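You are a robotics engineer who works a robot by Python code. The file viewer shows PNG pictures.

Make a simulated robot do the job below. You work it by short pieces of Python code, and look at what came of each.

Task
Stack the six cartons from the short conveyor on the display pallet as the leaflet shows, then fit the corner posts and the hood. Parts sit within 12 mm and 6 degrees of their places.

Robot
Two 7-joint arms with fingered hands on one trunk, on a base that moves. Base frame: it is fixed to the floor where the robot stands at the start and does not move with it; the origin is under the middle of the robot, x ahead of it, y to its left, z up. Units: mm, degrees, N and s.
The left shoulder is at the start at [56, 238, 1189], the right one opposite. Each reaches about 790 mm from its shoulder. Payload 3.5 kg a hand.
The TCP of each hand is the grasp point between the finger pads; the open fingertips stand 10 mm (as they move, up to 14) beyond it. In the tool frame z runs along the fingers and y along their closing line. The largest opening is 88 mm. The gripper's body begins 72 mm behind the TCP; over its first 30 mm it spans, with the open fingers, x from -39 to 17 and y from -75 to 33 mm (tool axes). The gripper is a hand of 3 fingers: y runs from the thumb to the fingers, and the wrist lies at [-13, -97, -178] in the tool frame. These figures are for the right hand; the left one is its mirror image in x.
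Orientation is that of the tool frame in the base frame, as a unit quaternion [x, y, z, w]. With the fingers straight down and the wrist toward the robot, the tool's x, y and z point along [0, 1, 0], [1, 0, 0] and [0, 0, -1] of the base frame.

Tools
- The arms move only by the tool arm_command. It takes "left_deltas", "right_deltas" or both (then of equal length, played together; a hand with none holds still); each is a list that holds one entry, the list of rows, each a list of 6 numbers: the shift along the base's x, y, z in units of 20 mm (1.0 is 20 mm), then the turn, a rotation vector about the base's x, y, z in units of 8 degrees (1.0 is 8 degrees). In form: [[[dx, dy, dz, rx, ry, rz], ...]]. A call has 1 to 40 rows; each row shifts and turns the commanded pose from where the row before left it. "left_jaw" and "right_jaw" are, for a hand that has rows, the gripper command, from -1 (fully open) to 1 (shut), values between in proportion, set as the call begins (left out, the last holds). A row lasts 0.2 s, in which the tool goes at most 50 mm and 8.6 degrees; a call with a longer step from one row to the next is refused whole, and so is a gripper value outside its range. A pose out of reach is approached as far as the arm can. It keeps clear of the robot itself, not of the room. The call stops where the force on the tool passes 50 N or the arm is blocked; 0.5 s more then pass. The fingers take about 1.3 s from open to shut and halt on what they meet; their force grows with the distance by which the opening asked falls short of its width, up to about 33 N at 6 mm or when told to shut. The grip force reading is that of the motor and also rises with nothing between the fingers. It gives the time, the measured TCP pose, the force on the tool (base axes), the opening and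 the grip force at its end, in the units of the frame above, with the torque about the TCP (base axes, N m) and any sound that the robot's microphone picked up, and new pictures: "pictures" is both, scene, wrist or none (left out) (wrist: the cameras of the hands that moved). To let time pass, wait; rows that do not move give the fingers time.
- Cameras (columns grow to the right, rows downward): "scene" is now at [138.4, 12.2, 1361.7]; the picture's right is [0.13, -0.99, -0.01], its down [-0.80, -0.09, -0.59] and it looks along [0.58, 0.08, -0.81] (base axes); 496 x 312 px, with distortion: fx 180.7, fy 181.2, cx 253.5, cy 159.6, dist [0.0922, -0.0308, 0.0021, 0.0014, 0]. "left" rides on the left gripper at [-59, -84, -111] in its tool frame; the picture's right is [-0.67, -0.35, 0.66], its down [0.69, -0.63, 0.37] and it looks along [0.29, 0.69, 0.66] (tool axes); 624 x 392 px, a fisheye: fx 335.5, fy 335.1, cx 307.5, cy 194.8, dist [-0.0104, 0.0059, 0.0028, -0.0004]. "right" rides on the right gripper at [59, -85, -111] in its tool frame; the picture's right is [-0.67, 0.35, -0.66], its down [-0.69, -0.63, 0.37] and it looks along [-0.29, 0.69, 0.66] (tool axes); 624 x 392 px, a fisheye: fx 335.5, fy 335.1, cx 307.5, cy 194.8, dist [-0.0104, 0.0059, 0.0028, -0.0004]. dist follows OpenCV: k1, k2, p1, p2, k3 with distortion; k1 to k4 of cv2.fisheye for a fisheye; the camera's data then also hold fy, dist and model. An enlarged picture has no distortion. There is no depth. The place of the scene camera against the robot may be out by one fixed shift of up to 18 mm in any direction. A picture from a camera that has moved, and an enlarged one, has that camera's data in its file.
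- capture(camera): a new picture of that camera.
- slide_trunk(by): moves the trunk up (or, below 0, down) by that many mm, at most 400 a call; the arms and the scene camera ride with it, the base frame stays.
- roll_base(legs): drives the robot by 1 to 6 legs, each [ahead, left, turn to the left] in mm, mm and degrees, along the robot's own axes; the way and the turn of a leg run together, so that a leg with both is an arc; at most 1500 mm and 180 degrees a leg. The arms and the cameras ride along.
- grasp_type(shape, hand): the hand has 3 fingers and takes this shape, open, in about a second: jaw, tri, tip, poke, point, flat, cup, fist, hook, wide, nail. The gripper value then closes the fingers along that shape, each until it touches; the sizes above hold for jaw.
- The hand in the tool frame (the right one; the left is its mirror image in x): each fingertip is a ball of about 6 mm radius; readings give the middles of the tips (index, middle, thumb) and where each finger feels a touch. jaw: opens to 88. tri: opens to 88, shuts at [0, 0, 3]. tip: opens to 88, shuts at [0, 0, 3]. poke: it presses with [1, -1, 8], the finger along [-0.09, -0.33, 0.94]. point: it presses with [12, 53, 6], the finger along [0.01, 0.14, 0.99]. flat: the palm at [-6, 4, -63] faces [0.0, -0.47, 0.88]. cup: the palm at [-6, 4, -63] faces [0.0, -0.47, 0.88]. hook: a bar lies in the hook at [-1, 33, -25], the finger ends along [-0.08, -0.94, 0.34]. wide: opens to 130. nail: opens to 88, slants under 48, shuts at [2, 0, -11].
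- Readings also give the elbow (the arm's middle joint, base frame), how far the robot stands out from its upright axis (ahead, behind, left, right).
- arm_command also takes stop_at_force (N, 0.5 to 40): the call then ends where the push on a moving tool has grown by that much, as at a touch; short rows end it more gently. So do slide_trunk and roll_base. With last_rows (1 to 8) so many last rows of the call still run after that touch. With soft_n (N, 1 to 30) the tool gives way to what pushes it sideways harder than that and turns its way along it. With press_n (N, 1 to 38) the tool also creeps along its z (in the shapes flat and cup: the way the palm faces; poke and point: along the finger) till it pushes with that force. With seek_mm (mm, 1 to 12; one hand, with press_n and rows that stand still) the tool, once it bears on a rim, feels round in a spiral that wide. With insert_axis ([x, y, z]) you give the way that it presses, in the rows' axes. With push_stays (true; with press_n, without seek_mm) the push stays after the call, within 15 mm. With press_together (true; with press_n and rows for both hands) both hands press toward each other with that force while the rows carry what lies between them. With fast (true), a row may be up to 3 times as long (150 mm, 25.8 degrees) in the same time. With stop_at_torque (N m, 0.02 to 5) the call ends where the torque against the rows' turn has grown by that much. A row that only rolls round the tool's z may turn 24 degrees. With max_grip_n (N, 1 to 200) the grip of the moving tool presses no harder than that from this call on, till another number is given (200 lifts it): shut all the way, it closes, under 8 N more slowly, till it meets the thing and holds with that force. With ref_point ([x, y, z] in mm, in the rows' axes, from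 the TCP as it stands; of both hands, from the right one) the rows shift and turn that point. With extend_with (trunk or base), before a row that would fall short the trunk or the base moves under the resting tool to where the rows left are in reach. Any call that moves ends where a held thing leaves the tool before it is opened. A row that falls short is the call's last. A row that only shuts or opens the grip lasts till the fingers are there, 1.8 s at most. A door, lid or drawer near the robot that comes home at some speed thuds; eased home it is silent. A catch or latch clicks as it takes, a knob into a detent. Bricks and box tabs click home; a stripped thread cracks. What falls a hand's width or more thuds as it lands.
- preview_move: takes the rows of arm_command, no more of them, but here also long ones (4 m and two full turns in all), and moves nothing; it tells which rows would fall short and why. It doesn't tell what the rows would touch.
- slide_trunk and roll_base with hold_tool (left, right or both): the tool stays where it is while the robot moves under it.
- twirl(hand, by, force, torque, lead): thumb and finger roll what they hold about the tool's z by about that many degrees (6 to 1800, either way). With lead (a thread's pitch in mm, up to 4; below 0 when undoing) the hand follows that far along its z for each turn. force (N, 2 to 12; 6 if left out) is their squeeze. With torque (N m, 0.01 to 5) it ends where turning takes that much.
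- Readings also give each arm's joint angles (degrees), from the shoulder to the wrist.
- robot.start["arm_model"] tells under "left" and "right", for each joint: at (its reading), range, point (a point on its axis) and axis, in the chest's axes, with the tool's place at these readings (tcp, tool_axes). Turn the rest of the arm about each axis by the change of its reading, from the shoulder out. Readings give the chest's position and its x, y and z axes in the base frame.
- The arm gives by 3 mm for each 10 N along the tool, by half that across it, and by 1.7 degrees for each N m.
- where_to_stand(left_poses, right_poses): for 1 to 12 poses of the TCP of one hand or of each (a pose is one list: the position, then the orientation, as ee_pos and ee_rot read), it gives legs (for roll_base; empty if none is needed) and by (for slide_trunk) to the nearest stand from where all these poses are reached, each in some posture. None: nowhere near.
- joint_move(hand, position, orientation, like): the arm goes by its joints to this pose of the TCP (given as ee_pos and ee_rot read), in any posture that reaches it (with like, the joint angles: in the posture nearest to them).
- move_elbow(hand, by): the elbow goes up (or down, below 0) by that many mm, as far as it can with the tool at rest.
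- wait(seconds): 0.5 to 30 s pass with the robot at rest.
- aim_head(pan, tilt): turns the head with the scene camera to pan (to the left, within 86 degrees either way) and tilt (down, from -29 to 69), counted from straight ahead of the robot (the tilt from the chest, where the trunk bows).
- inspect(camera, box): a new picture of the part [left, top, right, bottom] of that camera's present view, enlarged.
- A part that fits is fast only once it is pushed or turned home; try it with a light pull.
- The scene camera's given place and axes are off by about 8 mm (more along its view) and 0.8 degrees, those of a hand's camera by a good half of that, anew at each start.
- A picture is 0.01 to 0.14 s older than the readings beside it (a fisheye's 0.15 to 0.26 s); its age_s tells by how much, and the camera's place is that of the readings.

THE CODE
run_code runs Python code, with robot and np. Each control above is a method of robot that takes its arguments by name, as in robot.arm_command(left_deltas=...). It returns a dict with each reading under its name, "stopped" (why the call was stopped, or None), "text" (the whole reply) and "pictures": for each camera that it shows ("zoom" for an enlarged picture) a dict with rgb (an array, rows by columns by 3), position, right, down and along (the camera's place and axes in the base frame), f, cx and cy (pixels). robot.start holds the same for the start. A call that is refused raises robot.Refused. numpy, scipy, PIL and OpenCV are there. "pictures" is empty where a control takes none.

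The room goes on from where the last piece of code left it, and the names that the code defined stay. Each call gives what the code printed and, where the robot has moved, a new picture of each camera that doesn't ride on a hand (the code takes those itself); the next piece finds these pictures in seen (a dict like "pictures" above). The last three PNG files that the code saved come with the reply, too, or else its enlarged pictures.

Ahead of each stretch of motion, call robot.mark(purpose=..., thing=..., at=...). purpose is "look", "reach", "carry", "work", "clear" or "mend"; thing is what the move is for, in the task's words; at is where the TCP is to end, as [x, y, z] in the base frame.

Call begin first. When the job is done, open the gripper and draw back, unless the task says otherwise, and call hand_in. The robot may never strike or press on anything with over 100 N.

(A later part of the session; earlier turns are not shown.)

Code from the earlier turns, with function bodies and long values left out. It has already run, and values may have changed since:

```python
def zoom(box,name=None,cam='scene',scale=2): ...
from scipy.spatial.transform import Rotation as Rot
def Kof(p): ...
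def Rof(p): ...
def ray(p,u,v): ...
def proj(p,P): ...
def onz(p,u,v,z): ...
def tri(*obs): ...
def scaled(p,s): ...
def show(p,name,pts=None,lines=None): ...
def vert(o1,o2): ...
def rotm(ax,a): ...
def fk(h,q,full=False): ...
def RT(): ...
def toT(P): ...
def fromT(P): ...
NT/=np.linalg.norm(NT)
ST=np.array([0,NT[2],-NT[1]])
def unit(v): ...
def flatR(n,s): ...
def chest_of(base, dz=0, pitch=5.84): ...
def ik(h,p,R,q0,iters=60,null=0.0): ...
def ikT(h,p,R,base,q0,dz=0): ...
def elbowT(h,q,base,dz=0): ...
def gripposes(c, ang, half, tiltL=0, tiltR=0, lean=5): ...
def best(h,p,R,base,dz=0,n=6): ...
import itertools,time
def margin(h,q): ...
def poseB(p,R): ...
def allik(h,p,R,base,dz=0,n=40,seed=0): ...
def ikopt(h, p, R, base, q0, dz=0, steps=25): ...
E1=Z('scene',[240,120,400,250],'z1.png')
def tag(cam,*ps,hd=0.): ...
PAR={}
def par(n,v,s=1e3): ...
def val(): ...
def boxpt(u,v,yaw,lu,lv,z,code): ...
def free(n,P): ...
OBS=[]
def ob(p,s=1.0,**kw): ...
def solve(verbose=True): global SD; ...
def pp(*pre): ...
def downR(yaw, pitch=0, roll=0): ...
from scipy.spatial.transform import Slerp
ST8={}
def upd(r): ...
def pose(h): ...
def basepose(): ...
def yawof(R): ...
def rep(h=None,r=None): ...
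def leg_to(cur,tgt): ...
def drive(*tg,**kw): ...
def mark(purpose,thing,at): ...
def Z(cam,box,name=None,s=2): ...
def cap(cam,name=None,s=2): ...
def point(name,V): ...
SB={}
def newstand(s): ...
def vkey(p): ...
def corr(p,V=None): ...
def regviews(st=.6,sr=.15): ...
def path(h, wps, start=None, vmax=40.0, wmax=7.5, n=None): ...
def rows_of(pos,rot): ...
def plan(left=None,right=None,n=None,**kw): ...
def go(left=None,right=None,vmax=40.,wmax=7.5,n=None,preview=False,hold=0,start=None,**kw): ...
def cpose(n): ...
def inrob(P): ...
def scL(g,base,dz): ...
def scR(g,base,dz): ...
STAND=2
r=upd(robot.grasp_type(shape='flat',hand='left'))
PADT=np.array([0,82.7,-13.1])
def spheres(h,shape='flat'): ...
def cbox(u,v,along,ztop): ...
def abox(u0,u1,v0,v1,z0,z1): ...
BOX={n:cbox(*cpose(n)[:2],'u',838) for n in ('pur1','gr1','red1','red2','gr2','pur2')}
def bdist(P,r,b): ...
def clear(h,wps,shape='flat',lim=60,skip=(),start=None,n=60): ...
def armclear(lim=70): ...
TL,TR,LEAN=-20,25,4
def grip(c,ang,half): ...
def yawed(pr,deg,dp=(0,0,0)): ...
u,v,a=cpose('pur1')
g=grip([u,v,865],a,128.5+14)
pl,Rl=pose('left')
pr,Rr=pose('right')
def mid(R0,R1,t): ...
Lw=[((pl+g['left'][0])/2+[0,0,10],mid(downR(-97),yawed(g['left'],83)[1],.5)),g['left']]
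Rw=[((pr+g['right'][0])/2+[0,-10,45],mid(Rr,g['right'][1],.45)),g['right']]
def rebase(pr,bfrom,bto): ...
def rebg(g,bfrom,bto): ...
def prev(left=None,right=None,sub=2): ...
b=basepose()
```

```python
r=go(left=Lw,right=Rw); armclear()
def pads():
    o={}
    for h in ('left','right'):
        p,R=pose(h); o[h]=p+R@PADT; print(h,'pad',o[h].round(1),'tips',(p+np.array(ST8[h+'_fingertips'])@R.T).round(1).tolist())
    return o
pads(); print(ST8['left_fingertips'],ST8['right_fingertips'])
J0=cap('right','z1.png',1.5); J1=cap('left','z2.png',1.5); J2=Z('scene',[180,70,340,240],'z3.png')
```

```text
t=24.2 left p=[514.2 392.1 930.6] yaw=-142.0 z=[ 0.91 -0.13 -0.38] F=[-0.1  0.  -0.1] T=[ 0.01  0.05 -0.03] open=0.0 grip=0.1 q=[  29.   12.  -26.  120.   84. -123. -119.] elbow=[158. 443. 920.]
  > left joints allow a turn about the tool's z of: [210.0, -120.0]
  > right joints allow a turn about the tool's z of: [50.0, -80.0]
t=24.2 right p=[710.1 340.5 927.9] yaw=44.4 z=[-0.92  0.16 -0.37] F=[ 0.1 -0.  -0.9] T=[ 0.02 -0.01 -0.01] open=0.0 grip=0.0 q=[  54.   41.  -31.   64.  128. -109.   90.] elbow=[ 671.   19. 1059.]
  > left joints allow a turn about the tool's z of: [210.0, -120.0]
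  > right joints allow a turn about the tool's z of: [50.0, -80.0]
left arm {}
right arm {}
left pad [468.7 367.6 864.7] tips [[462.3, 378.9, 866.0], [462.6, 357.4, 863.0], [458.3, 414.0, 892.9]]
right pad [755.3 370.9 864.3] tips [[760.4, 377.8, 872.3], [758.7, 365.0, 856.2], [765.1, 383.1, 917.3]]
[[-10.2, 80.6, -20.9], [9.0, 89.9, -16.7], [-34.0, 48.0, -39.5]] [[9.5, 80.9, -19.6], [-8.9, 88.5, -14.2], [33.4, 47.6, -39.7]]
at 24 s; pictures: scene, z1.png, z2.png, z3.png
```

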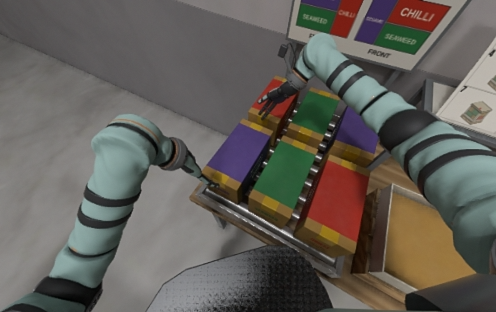

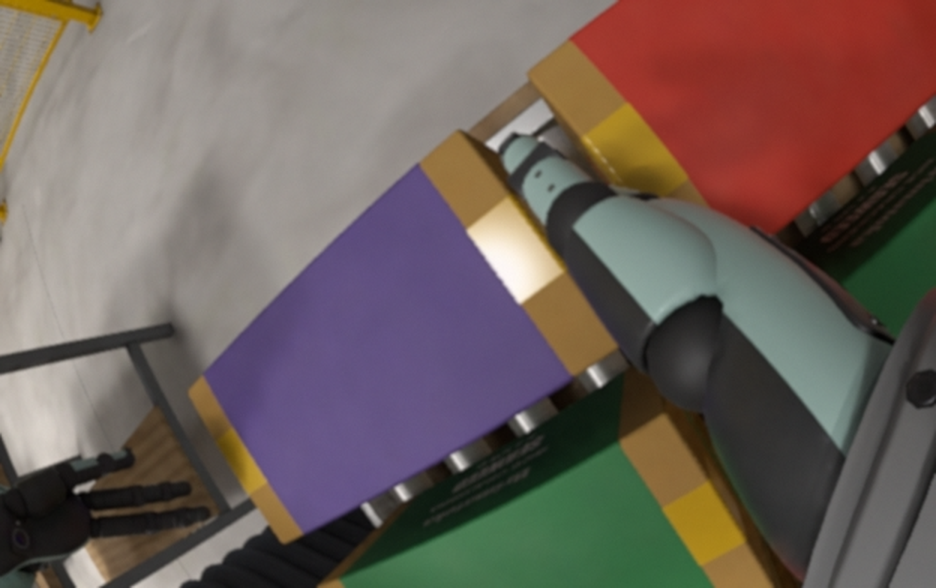

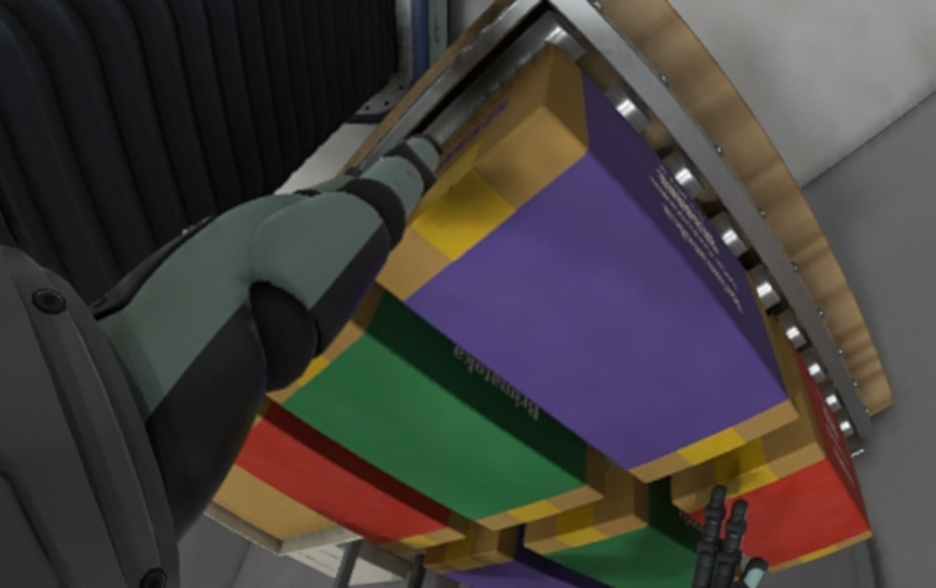

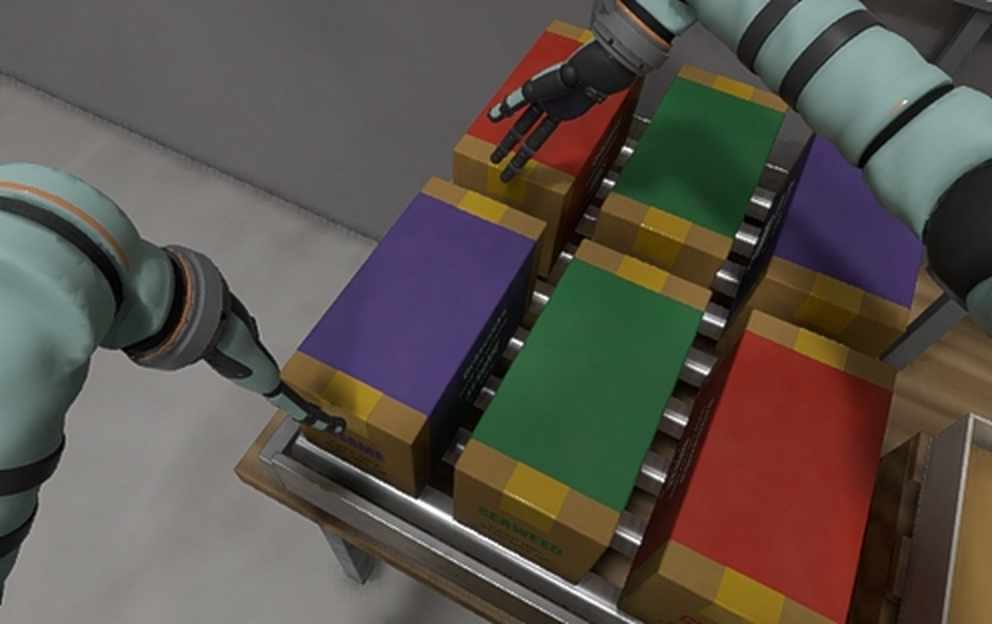

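```python
def s2w(P,s,V):
    if s not in SB: return np.array(P,float)
    return SB[s]+rotm([0,0,1],np.radians(V[f's{s}a']))@(np.array(P,float)-SB[s])+np.array([V[f's{s}u'],V[f's{s}v'],0])
def w2s(P,s=None,V=None):
    V=V or val(); s=STAND if s is None else s
    if s not in SB: return np.array(P,float)
    return SB[s]+rotm([0,0,1],-np.radians(V[f's{s}a']))@(np.array(P,float)-SB[s]-np.array([V[f's{s}u'],V[f's{s}v'],0]))
_point2=point
def point(name,V):
    if isinstance(name,tuple): return s2w(name[0],name[1],V)
    return _point2(name,V)
def tipsT(h): p,R=pose(h); return p+np.array(ST8[h+'_fingertips'])@R.T
tl_,tr_=tipsT('left'),tipsT('right')
for p,T,uv in ((J0,tl_,((184,489),(202,515),(125,459))),(J1,tr_,((740,507),(719,492),(760,565))),(J2,tr_,((499,155),(509,174),(497,113)))):
    print(proj(corr(p),T).round(0).tolist())
    for P,x in list(zip(T,uv))[:2]: OBS.append((p,(P,STAND),*x,1.5))
ob(J0,.6,pur1_BL_l=(419,164),pur1_BR_l=(572,377),pur1_FL_l=(204,376),pur1_FR_l=(302,535),red2_FL_l=(570,41),gr1_BL_l=(619,441),gr1_FL_l=(341,579))
ob(J0,1.,pur1_BL=(459,128),pur1_FL=(187,391),pur1_FR=(282,545),red2_FL=(527,75))
ob(J1,.6,pur1_FL_l=(588,151),pur1_FR_l=(407,303),pur1_BL_l=(789,399),pur1_BR_l=(628,471),gr1_FR_l=(282,404),gr1_BR_l=(478,522),gr1_BL_l=(585,484),red1_FR_l=(234,462))
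ob(J1,1.,pur1_FL=(539,106),tray_BL=(279,552))
ob(J2,.8,pur1_FL_l=(297,349),pur1_FR_l=(428,416),pur1_BL_l=(422,193),pur1_BR_l=(536,240),gr1_FL_l=(472,436),gr1_FR_l=(619,512),gr1_BL_l=(574,257),gr1_BR_l=(703,311),red1_BL_l=(746,330),red1_BR_l=(890,391),red1_FL_l=(671,538),gr2_FL_l=(615,191),gr2_FR_l=(732,238),gr2_BL_l=(674,77),gr2_BR_l=(784,113),tray_BL=(971,415))
regviews(); t0=time.time(); solve(); print(time.time()-t0); pp('scene','left','right','shift','wsh','L','W','z','t','s1','s2','pur1','gr1','red1')
print(w2s([PAR['pur1u'][0],PAR['pur1v'][0],PAR['ztop'][0]]))
```

```text
[[186.0, 485.0], [206.0, 510.0], [130.0, 455.0]]
[[735.0, 506.0], [715.0, 491.0], [751.0, 565.0]]
[[493.0, 160.0], [503.0, 178.0], [493.0, 117.0]]
rms 7.65 big: [('scene', 'gr2.FL', [-4.4, 0.1]), ('right', 'gr2.FL.l', [1.6, -1.3]), ('right', 'gr2.BR.l', [-1.2, -1.4]), ('left', 'red2.FR.l', [2.4, 0.4]), ('left', 'red2.BL', [1.9, -2.6]), ('right', 'pur1.FR.l', [-1.7, 0.8]), ('left', 'gr1.FR.l', [-0.6, -1.7]), ('left', 'gr1.BL.l', [-2.0, -1.9]), ('left', 'red1.FR.l', [10.5, 5.8]), ('left', 'tray.BL', [-156.5, 6.7]), ('scene', 'gr2.FL.l', [3.1, -0.2]), ('scene', 'gr2.BL.l', [-2.7, 0.4])]
33.21883511543274
scene_tx=1.1±1.9, scene_rx=0.2±0.1, scene_ty=3.0±2.9, scene_ry=-0.2±0.1, scene_tz=25.9±2.6, scene_rz=1.0±0.1, left_tx=-1.4±0.9, left_rx=-0.1±0.1, left_ty=1.1±0.8, left_ry=0.1±0.1, left_tz=-0.4±0.9, left_rz=0.3±0.1, right_tx=-3.5±0.8, right_rx=0.0±0.1, right_ty=-0.4±0.8, right_ry=0.0±0.1, right_tz=4.0±0.8, right_rz=0.3±0.1, shiftx=1.6±2.2, shifty=-1.8±2.1, shiftz=-1.8±6.0, L=257.6±0.8, W=126.1±0.4, ztop=835.2±0.7, zroll=698.7±1.4, pur1u=613.6±1.2, pur1v=370.6±1.3, pur1a=0.5±0.1, gr1u=614.9±1.0, gr1v=206.2±1.1, gr1a=0.4±0.1, red1u=615.7±0.9, red1v=42.0±1.0, red1a=0.3±0.2, tu=639.9±1.3, tv=-319.9±1.3,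 ta=0.2±0.1, tlu=280.0±1.0, tlv=409.3±1.5, tz=777.3±1.3, tzb=715.8±1.5, Ll=205.7±0.6, Wl=125.6±0.4, s1u=0.2±1.0, s1v=-2.8±1.3, s1a=0.1±0.1, wshiftx=-9.5±2.2, wshifty=3.7±2.5, wshiftz=-1.8±6.0, s2u=-0.7±1.2, s2v=-3.6±1.6, s2a=-0.1±0.1
[613.97 374.79 835.24]
at 24 s; pictures: none, as the robot has not moved
```

```python
OBS[:]=[o for o in OBS if not (o[0] is J1 and o[1] in ('tray.BL','red1.FR.l')) and not (o[0] is E1 and o[1]=='gr2.FL')]
c=np.array([614,374.7,786]); a=0.6
g1=grip(c+[0,0,12],a,128.8+10); g2=grip(c,a,128.8+1.5)
r=go(left=[g1['left'],g2['left']],right=[g1['right'],g2['right']],vmax=22); pads()
def refpt(c): return [float(x) for x in fromT(np.array(c,float)-pose('right')[0])]
z6=[[[0.]*6]*6]
r=upd(robot.arm_command(left_deltas=z6,right_deltas=z6,press_n=18,press_together=True,ref_point=refpt(c))); print(r['text']); pads()
K0=cap('right','z1.png',1.5); K1=cap('left','z2.png',1.5)
```

```text
t=25.9 left p=[528.7 396.3 851.4] yaw=-142.0 z=[ 0.91 -0.13 -0.39] F=[-0.3  0.1  0.2] T=[-0.03  0.07 -0.03] open=0.0 grip=0.1 q=[  25.   14.  -30.  108.   71. -102. -137.] elbow=[136. 439. 912.]
  > left_touch: [-, [9.9, 86.6, -11.6], -]
  > right_touch: [-, [-7.8, 85.2, -10.2], -]
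  > left joints allow a turn about the tool's z of: [210.0, -150.0]
  > right joints allow a turn about the tool's z of: [40.0, -70.0]
t=25.9 right p=[698.3 345.2 850. ] yaw=43.9 z=[-0.91  0.17 -0.37] F=[ 1.3 -0.8  0.4] T=[ 0.01 -0.15 -0.02] open=0.0 grip=0.0 q=[  50.   34.  -30.   56.  118. -103.   80.] elbow=[ 648.   41. 1024.]
  > left_touch: [-, [9.9, 86.6, -11.6], -]
  > right_touch: [-, [-7.8, 85.2, -10.2], -]
  > left joints allow a turn about the tool's z of: [210.0, -150.0]
  > right joints allow a turn about the tool's z of: [40.0, -70.0]
left pad [483.1 371.7 785.6] tips [[476.7, 383.0, 786.9], [476.3, 360.7, 785.4], [472.8, 418.1, 813.8]]
right pad [743.8 375.3 786.5] tips [[749.0, 382.2, 794.5], [747.4, 369.0, 779.5], [753.6, 387.5, 839.6]]
time_s: 27.6
left_ee_pos: [371.5, 554.3, 851.9]
left_ee_rot: [0.739, -0.397, 0.417, -0.35]
left_ft_force: [-11.9, -3.2, -0.2]
left_mean force: [-8.11, -1.52, 1.22]
left_ft_torque: [-0.21, 0.61, -0.19]
left_opening: 0.0
left_grip_force: 0.0
left_shape: flat
left_fingertips: [[-9.8, 82.3, -22.2], [9.0, 91.0, -18.1], [-34.0, 48.0, -39.5]]
left_touch: [[-9.9, 79.8, -18.9], [8.7, 88.6, -14.8], [-25.2, 26.8, -46.9]]
left_joint angles: [27.0, 12.7, -31.4, 106.1, 71.3, -102.7, -135.9]
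left_elbow: [-10.0, 464.0, 915.8]
right_ee_pos: [529.9, 564.0, 849.9]
right_ee_rot: [0.379, 0.742, -0.323, -0.448]
right_ft_force: [12.4, 2.8, 0.0]
right_mean force: [7.43, 1.73, 0.66]
right_ft_torque: [0.21, -0.76, -0.43]
right_opening: 0.0
right_grip_force: 0.0
right_shape: flat
right_fingertips: [[10.6, 85.1, -26.9], [-8.2, 94.3, -23.1], [35.3, 46.4, -39.1]]
right_touch: [[11.0, 83.6, -22.8], [-8.8, 91.7, -20.4], [32.9, 51.7, -37.3]]
right_joint angles: [48.8, 34.1, -30.5, 60.3, 115.7, -100.7, 82.8]
right_elbow: [596.9, 247.7, 1020.8]
left joints allow a turn about the tool's z of: [210.0, -140.0]
right joints allow a turn about the tool's z of: [50.0, -70.0]
trunk travel left (down, up): [-262.0, 192.0]
robot x, y, heading: [145.3, 173.2, 62.1]
stands out: [617.0, 254.0, 343.0, 436.0]
chest position: [152.3, 176.9, 1186.7]
chest axes: [[0.4647, 0.8795, -0.1023], [-0.8841, 0.4672, 0.0007], [0.0484, 0.0901, 0.9948]]
head pan, tilt: [-15.0, 51.9]
left pad [491.5 369.7 787.1] tips [[483.3, 380.2, 787.8], [483.6, 359.3, 785.1], [481.9, 416.0, 815.8]]
right pad [738.2 377.8 787.2] tips [[751.6, 385.9, 795.1], [752.2, 373.0, 778.2], [746.1, 391.4, 841.9]]
at 28 s; pictures: scene, z1.png, z2.png
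```

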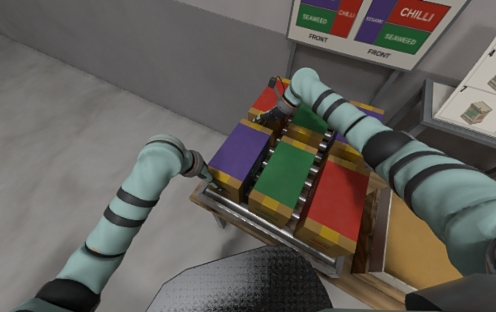

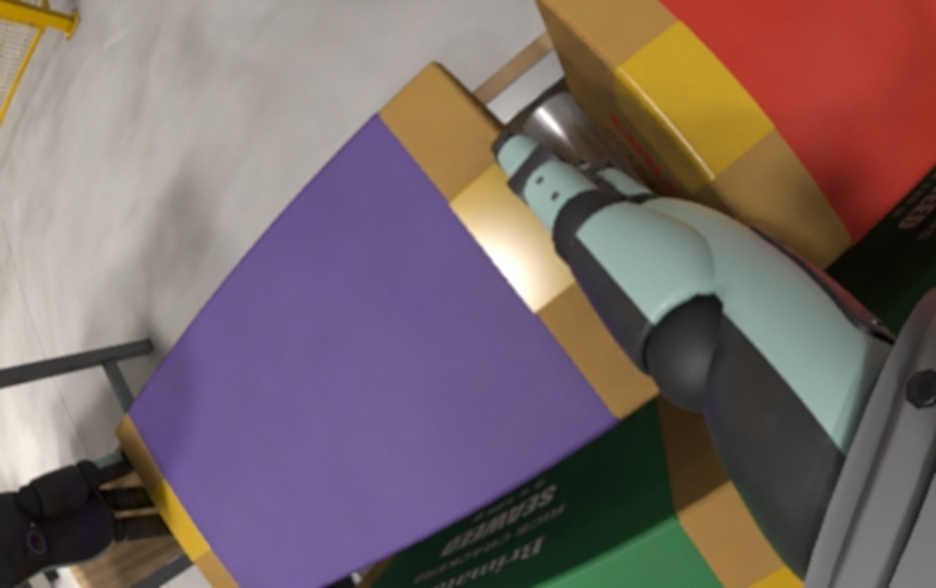

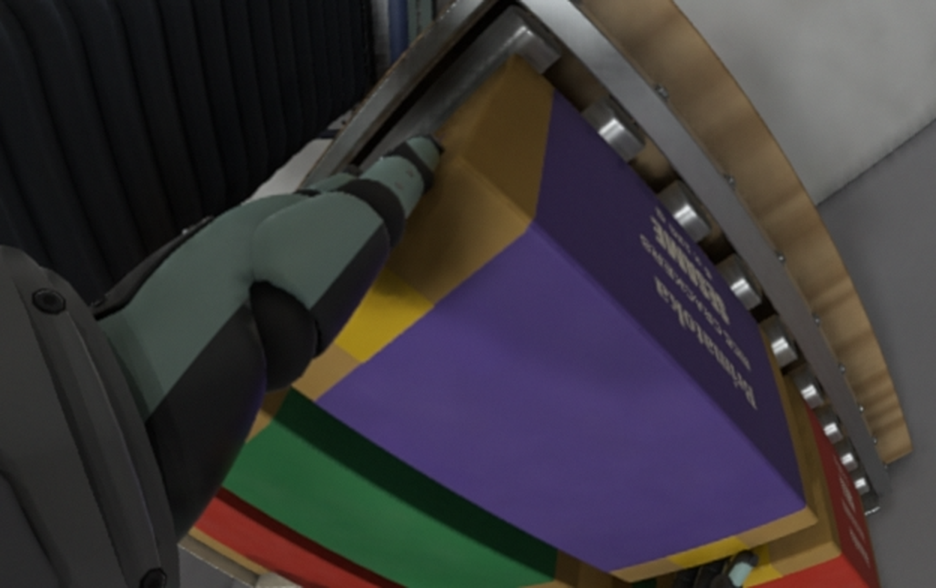

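```python
def centre():
    o={h:pose(h) for h in ('left','right')}; return sum(o[h][0]+o[h][1]@PADT for h in o)/2
def carry(wps,F=18,pre=0,hold=0,vmax=30.,wmax=5.,c=None,**kw):
    # wps: (shift from now, yaw from now [, rotvec deg]) of the held thing's middle
    c=centre() if c is None else c
    W=[(c+np.array(w[0],float),rotm([0,0,1],np.radians(w[1]))@(Rot.from_rotvec(np.radians(w[2])).as_matrix() if len(w)>2 else np.eye(3))) for w in wps]
    rows=[[0.]*6]*pre+rows_of(*path('right',W,start=(c,np.eye(3)),vmax=vmax,wmax=wmax))+[[0.]*6]*hold
    r=upd(robot.arm_command(left_deltas=[rows],right_deltas=[rows],press_n=F,press_together=True,ref_point=refpt(c),**kw))
    rep('left'); rep('right',r); print('centre',centre().round(1),'moved',(centre()-c).round(1)); return r
r=carry([((0,0,25),0)],pre=3,hold=2,vmax=10); pads(); print(toT(ST8['left_mean force']),toT(ST8['right_mean force']))
K2=cap('right','z1.png',1.5); K3=cap('left','z2.png',1.5); K4=Z('scene',[180,70,340,240],'z3.png')
```

```text
t=30.6 left p=[538.1 393.4 874.5] yaw=-144.5 z=[ 0.9  -0.13 -0.41] F=[-18.8   0.8  -4.1] T=[ 0.11  0.83 -0.27] open=0.0 grip=0.1 q=[  30.   14.  -32.  109.   75. -107. -130.] elbow=[155. 452. 921.]
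t=30.6 right p=[691.4 347.1 873.8] yaw=40.8 z=[-0.9   0.18 -0.4 ] F=[18.  -0.3 -5.1] T=[-0.17 -0.87 -0.51] open=0.0 grip=0.1 q=[  50.   36.  -31.   65.  118. -102.   87.] elbow=[ 655.   21. 1033.]
  > left_touch: [[-8.5, 80.0, -18.3], [9.2, 88.4, -13.8], [-33.3, 45.4, -35.0]]
  > right_touch: [[9.8, 82.0, -19.6], [-9.3, 89.3, -16.1], [32.8, 49.9, -35.8]]
  > left joints allow a turn about the tool's z of: [210.0, -140.0]
  > right joints allow a turn about the tool's z of: [50.0, -80.0]
centre [614.8 372.6 810.6] moved [-0.  -1.1 23.5]
left pad [490.4 369.5 809.9] tips [[483.5, 379.1, 812.4], [484.1, 358.7, 808.9], [481.3, 414.5, 839.7]]
right pad [739.1 375.7 811.3] tips [[748.2, 383.0, 820.3], [748.1, 369.9, 802.5], [746.8, 389.5, 866.0]]
[-17.78   0.64  -3.73] [18.01 -0.35 -4.76]
at 31 s; pictures: scene, z1.png, z2.png, z3.png
```

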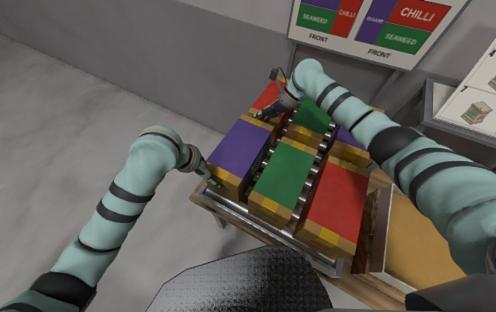

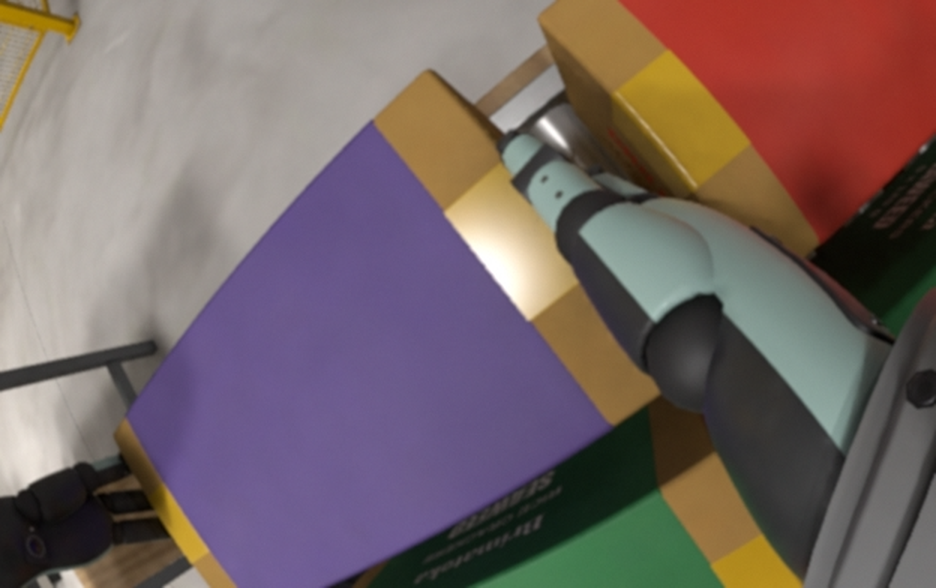

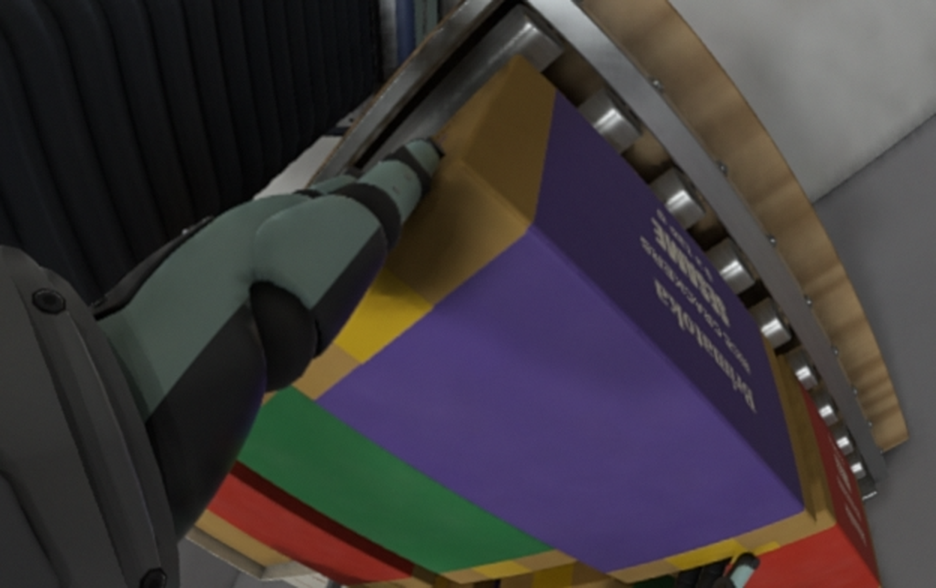

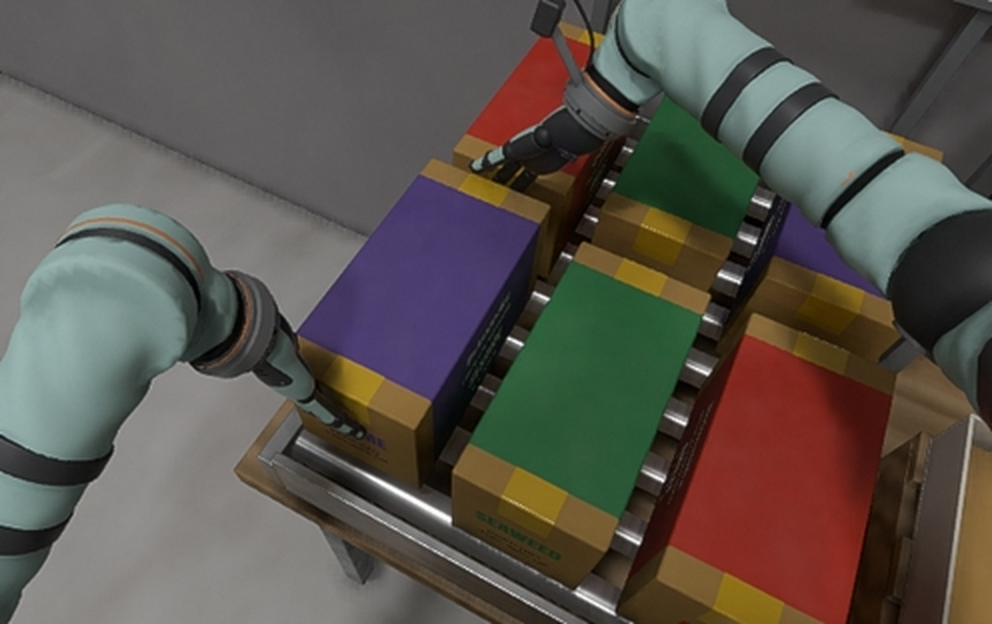

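```python
def arc(cur,tgt,n=12):
    a,l,th=leg_to(cur,tgt); out=[]
    for t in np.linspace(0,1,n):
        T=np.radians(th*t); s,c=(np.sin(T)/T,(1-np.cos(T))/T) if abs(T)>1e-6 else (1,0)
        d=rotm([0,0,1],np.radians(cur[2]))[:2,:2]@np.array([[s,-c],[c,s]])@np.array([a,l])*t; out.append((cur[0]+d[0],cur[1]+d[1],cur[2]+th*t))
    return out
def colext(b): h=np.radians(b[2]); return b[0]+110*abs(np.cos(h))+80*abs(np.sin(h))+62
def driveclear(g,cur,tgts,held=None,skip=(),lim=70,shape='flat'):
    bs=[]; c0=cur
    for t in tgts: bs+=arc(c0,t); c0=t
    for h in g:
        S=spheres(h,shape); P=[]
        for b in bs: p,R=rebase(g[h],cur,b); P.append(p+S[:,:3]@R.T)
        d={k:round(float(bdist(np.array(P),S[:,3],bx))) for k,bx in BOX.items() if k not in skip}; print(h,{k:x for k,x in d.items() if x<lim})
    if held is not None:
        P=np.array([[rebase((x,np.eye(3)),cur,b)[0] for x in held] for b in bs])
        d={k:round(float(bdist(P,0,bx))) for k,bx in BOX.items() if k not in skip}; print('held',{k:x for k,x in d.items() if x<lim})
    print('column reaches u',round(max(colext(b) for b in bs)))
def cartonpts(c,ang,below=87):
    Rz=rotm([0,0,1],np.radians(ang)); return np.array([np.array(c)+Rz@np.array([x,y,z]) for x in np.linspace(-129,129,6) for y in (-63,0,63) for z in (-below,137-below)])
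def moved(d,yaw,c=None):
    c=centre() if c is None else c; Rz=rotm([0,0,1],np.radians(yaw)); return {h:(c+d+Rz@(pose(h)[0]-c),Rz@pose(h)[1]) for h in ('left','right')}
b=basepose(); pb=(200,-60,-35)
cmid=rebase(([480,20,948],np.eye(3)),(0,0,0),b)[0]; yawmid=(-90-pb[2])+b[2]-0.6
print(cmid,yawmid, 'after drive',rebase((cmid,np.eye(3)),b,pb)[0])
driveclear(moved(cmid-centre(),yawmid),b,[pb],held=cartonpts(cmid,yawmid),skip=('pur1',))
```

```text
[538.52 449.7  948.  ] -13.499999999999998 after drive [ 604.66 -318.93  948.  ]
left {}
right {}
held {'gr1': 23, 'red1': 23, 'red2': 26, 'gr2': 23, 'pur2': 23}
column reaches u 414
at 31 s; pictures: none, as the robot has not moved
```

```python
mark('carry','sesame carton',[705,-330,900])
d=cmid-centre()+[0,0,4]
r=carry([((-5,5,70),0),(d,yawmid)])
BOX.pop('pur1')
r=drive(pb); STAND=3; newstand(3); rep(None,r); print(centre())
r=upd(robot.aim_head(pan=12,tilt=48))
M0=cap('right','z1.png',1.5); M1=cap('left','z2.png',1.5); M2=cap('scene','z3.png',2)
```

```text
t=32.9 left p=[ 462.5  492.  1016.8] yaw=-157.1 z=[ 0.85 -0.34 -0.4 ] F=[-10.4   1.6  -3.5] T=[ 0.21  0.45 -0.24] open=80.7 grip=0.1 q=[  42.   41.  -18.  117.  122. -119. -130.] elbow=[ 113.  574. 1024.]
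t=32.9 right p=[ 611.   406.5 1015.4] yaw=28.5 z=[-0.84  0.38 -0.39] F=[10.6 -2.4 -4.3] T=[-0.19 -0.39 -0.29] open=80.9 grip=0.1 q=[ 58.  43. -36.  93. 117. -95. 127.] elbow=[ 680.   23. 1079.]
  > left_touch: [[-9.3, 77.6, -16.3], [8.9, 86.1, -12.4], -]
  > right_touch: [[9.7, 75.3, -14.1], [-8.8, 85.2, -10.0], -]
  > left joints allow a turn about the tool's z of: [60.0, -250.0]
  > right joints allow a turn about the tool's z of: [50.0, -150.0]
centre [537.4 451.8 952.2] moved [-77.4  79.2 141.6]
base [208.1 -62.4 -34.4] None
t=38.6 left p=[ 634.1 -228.8 1017.9] yaw=128.4 z=[-0.13 -0.92 -0.38] F=[ 0.6 -0.2 -0.3] T=[ 0.04 -0.    0.  ] open=0.1 grip=0.2 q=[  42.   40.  -17.  117.  122. -118. -130.] elbow=[ 633.  135. 1017.]
t=38.6 right p=[ 588.5 -386.6 1016.2] yaw=-45.9 z=[ 0.17  0.91 -0.37] F=[ 0.  -0.2 -0.5] T=[0.01 0.01 0.  ] open=0.0 grip=0.0 q=[ 58.  43. -36.  93. 118. -95. 126.] elbow=[ 233. -544. 1079.]
[ 614.12 -307.76  952.37]
at 40 s; pictures: scene, z1.png, z2.png, z3.png
```

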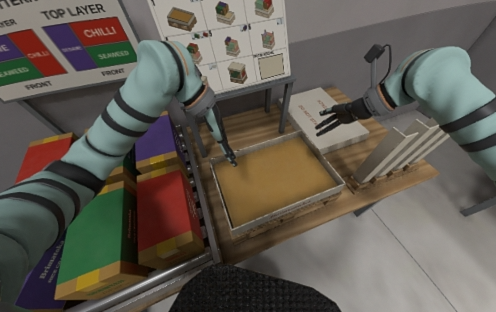

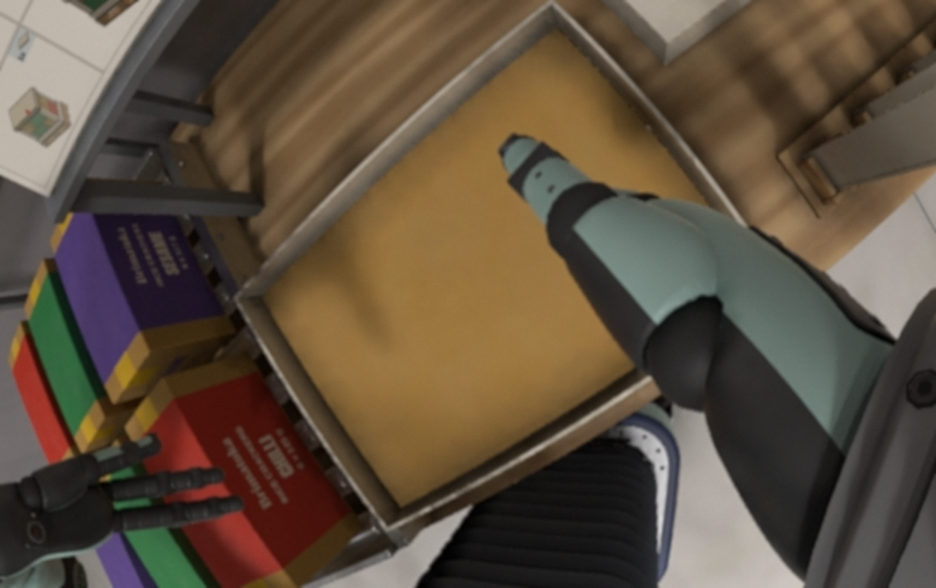

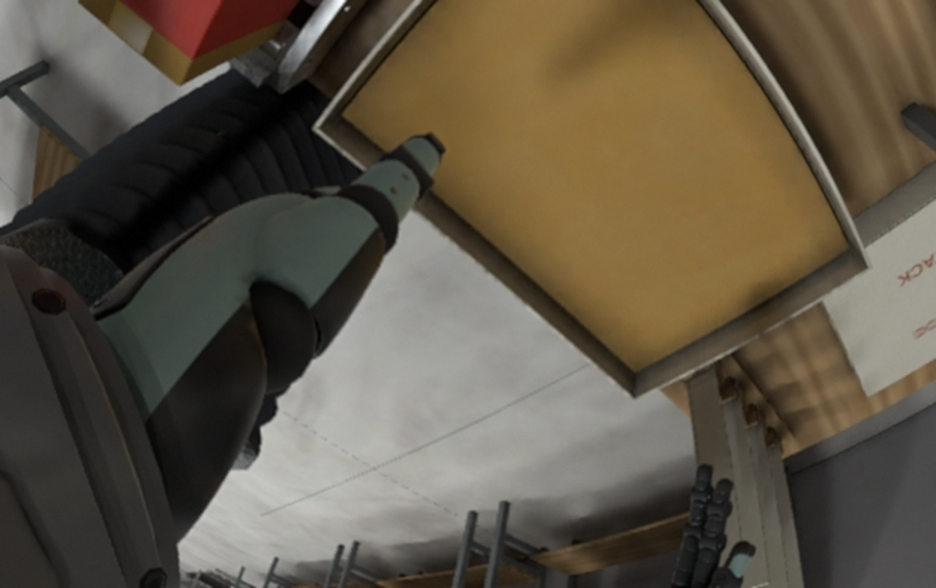

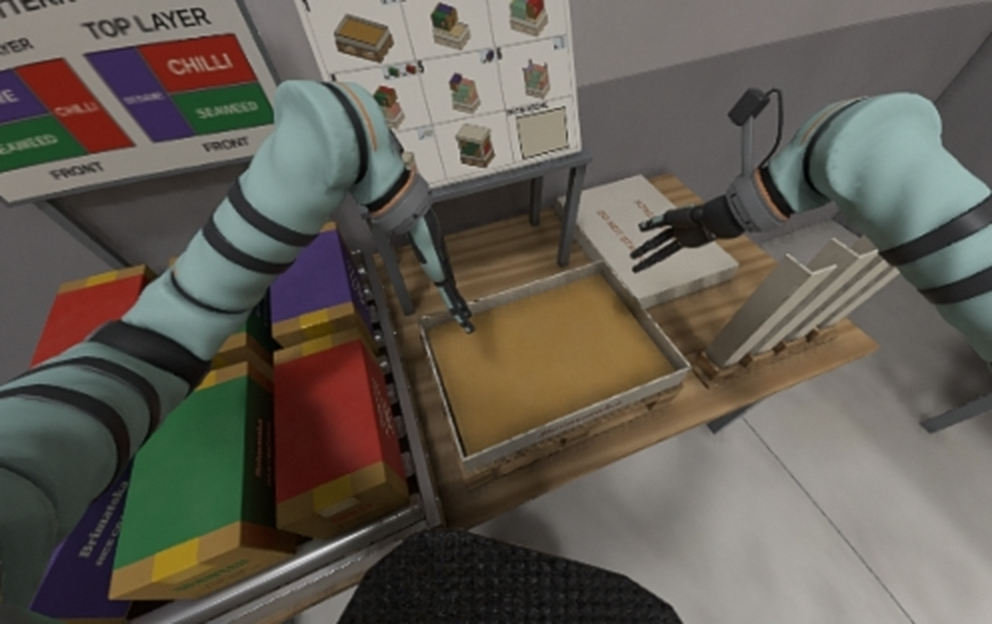

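```python
M3=Z('right',[130,0,460,380]); M4=Z('left',[200,0,600,290]); M5=Z('scene',[195,120,355,245]); M6=Z('scene',[340,100,470,200]); M7=Z('right',[380,0,624,160]); M8=Z('left',[420,200,624,392])
mark('look','sesame carton',pose('right')[0])
r=upd(robot.aim_head(pan=65,tilt=52))
N0=cap('scene','z1.png',2.5)
print(open('printed.txt').read()[-300:])
```

```text
at 42 s; pictures: scene, z1.png
```

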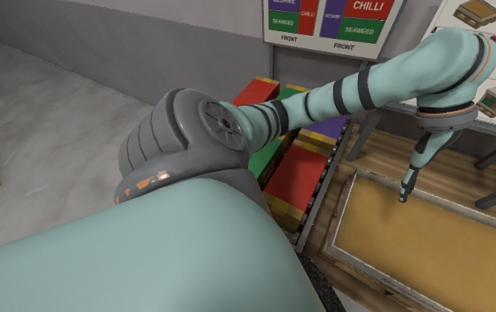

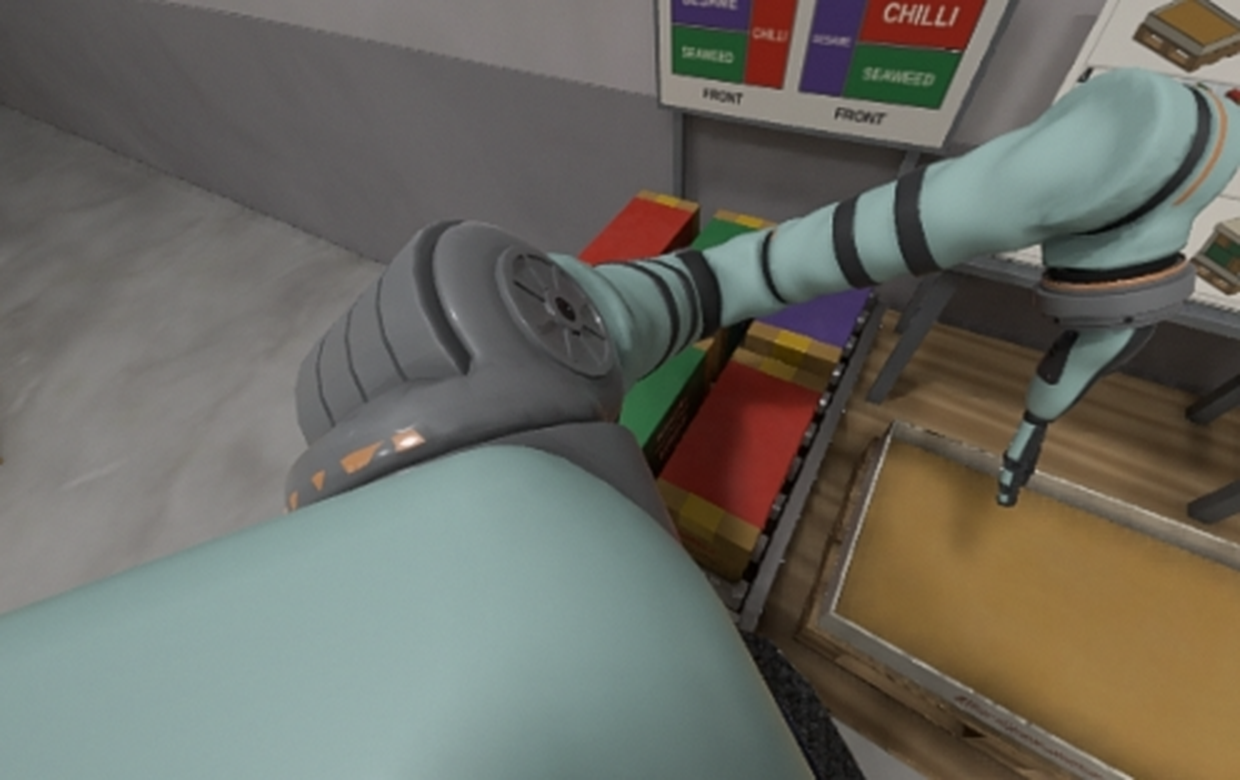

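```python
mark('mend','sesame carton',[600,380,950])
r=drive((190,70,42)); STAND=4; newstand(4); rep(None,r)
r=upd(robot.aim_head(pan=-3,tilt=52))
O0=cap('right','z1.png',1.5); O1=cap('left','z2.png',1.5); O2=cap('scene','z3.png',2.5)
```

```text
base [189.   70.3  43.1] None
t=45.5 left p=[ 443.7  451.9 1018.3] yaw=-154.2 z=[ 0.86 -0.33 -0.38] F=[ 0.4 -0.5 -0.1] T=[-0.   -0.04 -0.01] open=0.1 grip=0.0 q=[  42.   40.  -17.  117.  122. -118. -130.] elbow=[  90.  530. 1017.]
t=45.5 right p=[ 587.8  373.3 1017.6] yaw=31.9 z=[-0.86  0.36 -0.37] F=[-0.  -0.4 -0.2] T=[-0.03 -0.02  0.01] open=0.0 grip=0.0 q=[ 58.  43. -36.  93. 118. -95. 126.] elbow=[ 668.   -9. 1077.]
at 47 s; pictures: scene, z1.png, z2.png, z3.png
```

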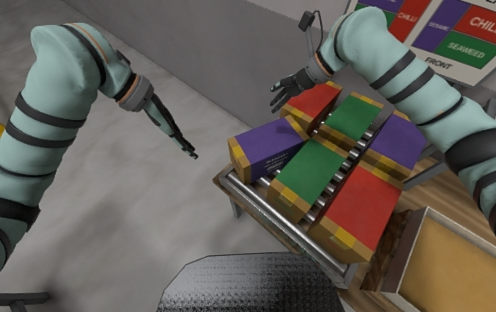

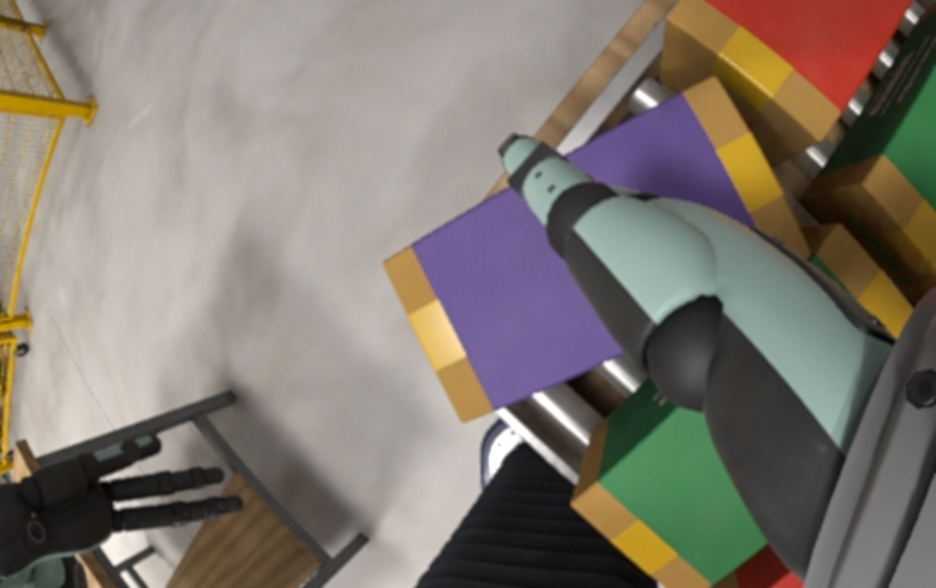

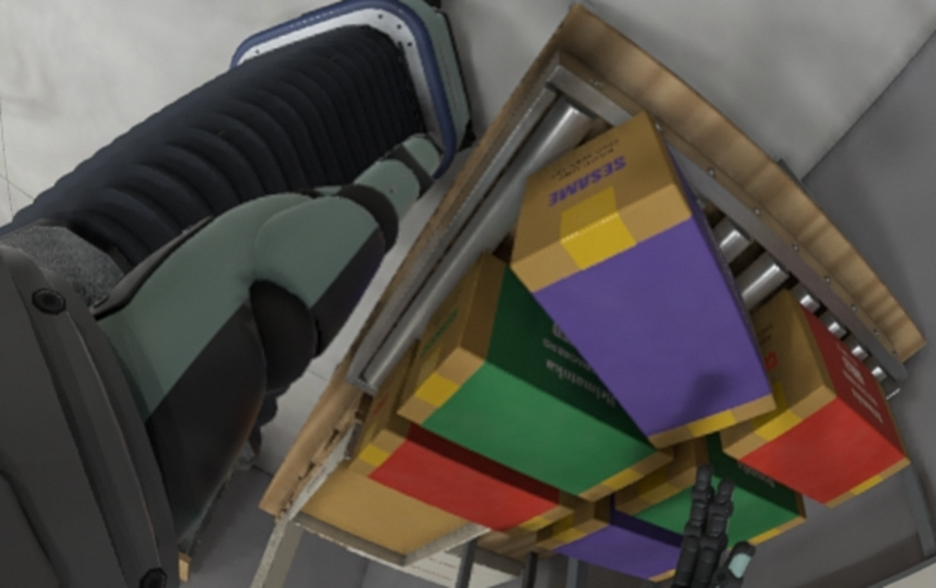

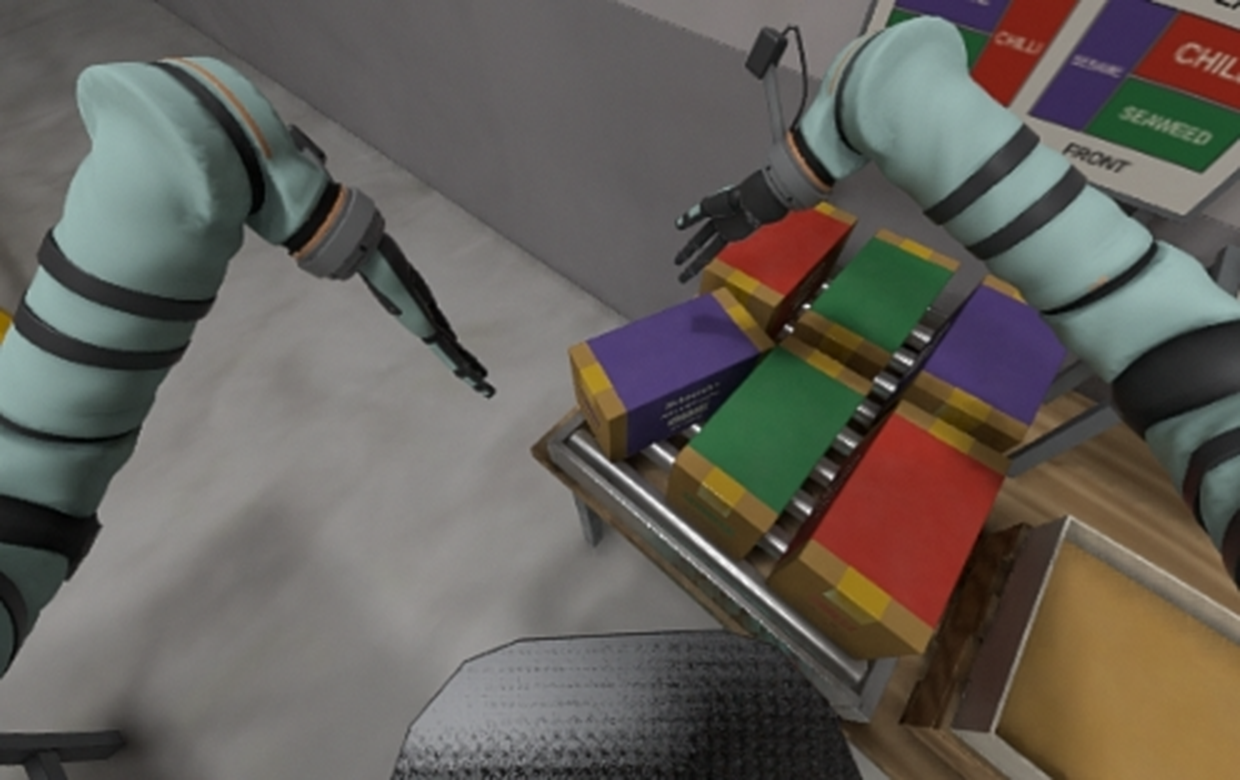

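```python
def solve(only=None,obs=None,verbose=True):
    obs=obs if obs is not None else OBS; V0=val()
    names=[n for n in PAR if only is None or any(n.startswith(x) for x in only)]
    x0=np.array([PAR[n][0] for n in names]); mu=np.array([PAR[n][1] for n in names]); sg=np.array([PAR[n][2] for n in names])
    D=np.array([unit(Rof(p)@ray(p,u,v)[1]) for p,n,u,v,s in obs]); E1_=np.cross(D,[0,1,0]); E1_/=np.linalg.norm(E1_,axis=1)[:,None]; E2_=np.cross(D,E1_)
    sig=np.array([o[4] for o in obs]); vk=[vkey(o[0]) for o in obs]; uv=list(dict.fromkeys(vk)); vi=np.array([uv.index(k) for k in vk]); rep_=[obs[vk.index(k)][0] for k in uv]
    pk=[o[1] if isinstance(o[1],str) else id(o[1]) for o in obs]; up=list(dict.fromkeys(pk)); pi=np.array([up.index(k) for k in pk]); prep=[obs[pk.index(k)][1] for k in up]
    class Tr(dict):
        def __getitem__(s,k): s.used.add(k); return dict.__getitem__(s,k)
        def get(s,k,d=None): s.used.add(k); return dict.get(s,k,d)
    def cam(i,V): q=corr(rep_[i],V); return np.r_[q['position'],Rof(q).ravel()]
    T=Tr(V0); dc=[];dp=[]
    for i in range(len(uv)): T.used=set(); cam(i,T); dc.append(T.used)
    for n in prep: T.used=set(); point(n,T); dp.append(T.used)
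    def R_(C,P):
        c=np.einsum('nij,nj->ni',C[vi,3:].reshape(-1,3,3),P[pi]-C[vi,:3]); return np.c_[(c*E1_).sum(1),(c*E2_).sum(1)]
    x=x0.copy()
    for it in range(8):
        V=dict(V0); V.update(zip(names,x)); C=np.array([cam(i,V) for i in range(len(uv))]); P=np.array([point(n,V) for n in prep]); r0=R_(C,P)
        J=np.zeros((r0.size,len(x)))
        for j,n in enumerate(names):
            V[n]+=1e-3; C2=C.copy(); P2=P.copy()
            for i in range(len(uv)):
                if n in dc[i]: C2[i]=cam(i,V)
            for i in range(len(up)):
                if n in dp[i]: P2[i]=point(prep[i],V)
            J[:,j]=(R_(C2,P2)-r0).ravel()/1e-3; V[n]-=1e-3
        e=np.linalg.norm(r0,axis=1)/sig; w=np.repeat(1/sig**2/(np.sqrt(1+(e/2)**2) if it<3 else (1+(e/3)**2)),2)
        H=J.T@(J*w[:,None])+np.diag(1/sg**2); dx=-np.linalg.solve(H,J.T@(w*r0.ravel())+(x-mu)/sg**2); x+=dx
        if it>3 and np.abs(dx).max()<.03: break
    for n,xx,s in zip(names,x,np.sqrt(np.diag(np.linalg.inv(H)))): PAR[n][0]=float(xx); SD[n]=s
    if verbose: print('rms',np.sqrt((r0**2).mean()).round(2),'big:',[(obs[i][0]['cam'],obs[i][0].get('stand',0),obs[i][1] if isinstance(obs[i][1],str) else 'pt',r0[i].round(1).tolist()) for i in range(len(obs)) if e[i]>3.5])
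def newcarton(n,u,v,a,z=None):
    par(n+'u',u);par(n+'v',v);par(n+'a',a,30)
    if z is not None: par(n+'z',z)
newcarton('purB',630,385,-25)
ob(O0,.7,purB_BL_l=(682,93),purB_FL_l=(411,245),purB_FR_l=(494,411),red2_FR_l=(842,112),gr1_FL_l=(609,418)); OBS.pop()
ob(O0,1.,purB_BL=(714,76),purB_FL=(383,263),purB_FR=(462,422),gr1_BL=(837,224),gr1_FL=(570,503))
ob(O1,.7,purB_FL_l=(692,215),purB_FR_l=(530,295),purB_BL_l=(772,394),purB_BR_l=(647,438),gr1_FL_l=(486,361),gr1_FR_l=(418,425),gr1_BR_l=(578,497),red1_FR_l=(368,474),red2_FL_l=(837,395),red2_FR_l=(738,457),red2_BL_l=(903,455),red2_BR_l=(825,502))
P0=Z('scene',[215,95,375,235],'z1.png')
ob(M0,.8,tray_BL=(235,298),tray_BR=(553,1),tray_FL=(386,535)); ob(M1,.8,tray_FL=(313,128),tray_FR=(635,398),tray_BR=(869,267))
regviews(); t0=time.time(); solve(); print(time.time()-t0); pp('L','W','z','t','s1','s2','s3','s4','purB','gr1','red1')
show(M3,'z2.png'); show(M5,'z3.png')
```

```text
rms 1.08 big: [('left', 2, 'gr1.BR.l', [1.5, 1.4]), ('scene', 2, 'gr2.FL.l', [3.2, -0.3]), ('right', 4, 'gr1.BL', [4.4, -1.8]), ('right', 4, 'gr1.FL', [2.5, -4.1]), ('left', 4, 'gr1.FL.l', [4.9, 0.3]), ('left', 4, 'gr1.BR.l', [1.1, 4.7]), ('left', 4, 'red1.FR.l', [4.5, -3.4]), ('left', 4, 'red2.FR.l', [-2.3, -2.0]), ('left', 4, 'red2.BL.l', [-3.2, -0.1]), ('right', 3, 'tray.FL', [-1.5, 2.4]), ('left', 3, 'tray.BR', [-2.8, 0.7])]
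1.6930053234100342
L=257.4±0.6, W=126.1±0.4, ztop=835.5±0.6, zroll=697.4±1.2, gr1u=616.5±0.8, gr1v=206.8±0.9, gr1a=0.3±0.1, red1u=616.4±0.7, red1v=42.3±0.8, red1a=0.1±0.1, tu=642.1±1.0, tv=-321.8±1.0, ta=0.2±0.1, tlu=282.0±0.8, tlv=412.2±1.1, tz=773.8±1.0, tzb=712.2±1.3, Ll=205.8±0.5, Wl=125.8±0.3, s1u=1.0±0.9, s1v=-1.9±1.1, s1a=0.0±0.1, s2u=1.0±1.0, s2v=-2.9±1.2, s2a=-0.0±0.1, s3u=0.1±1.3, s3v=-0.3±1.4, s3a=0.0±0.1, s4u=-4.6±1.2, s4v=0.2±1.5, s4a=-0.0±0.1, purBu=625.1±1.1, purBv=376.0±1.1, purBa=-21.7±0.2
at 47 s; pictures: z1.png, z2.png, z3.png
```

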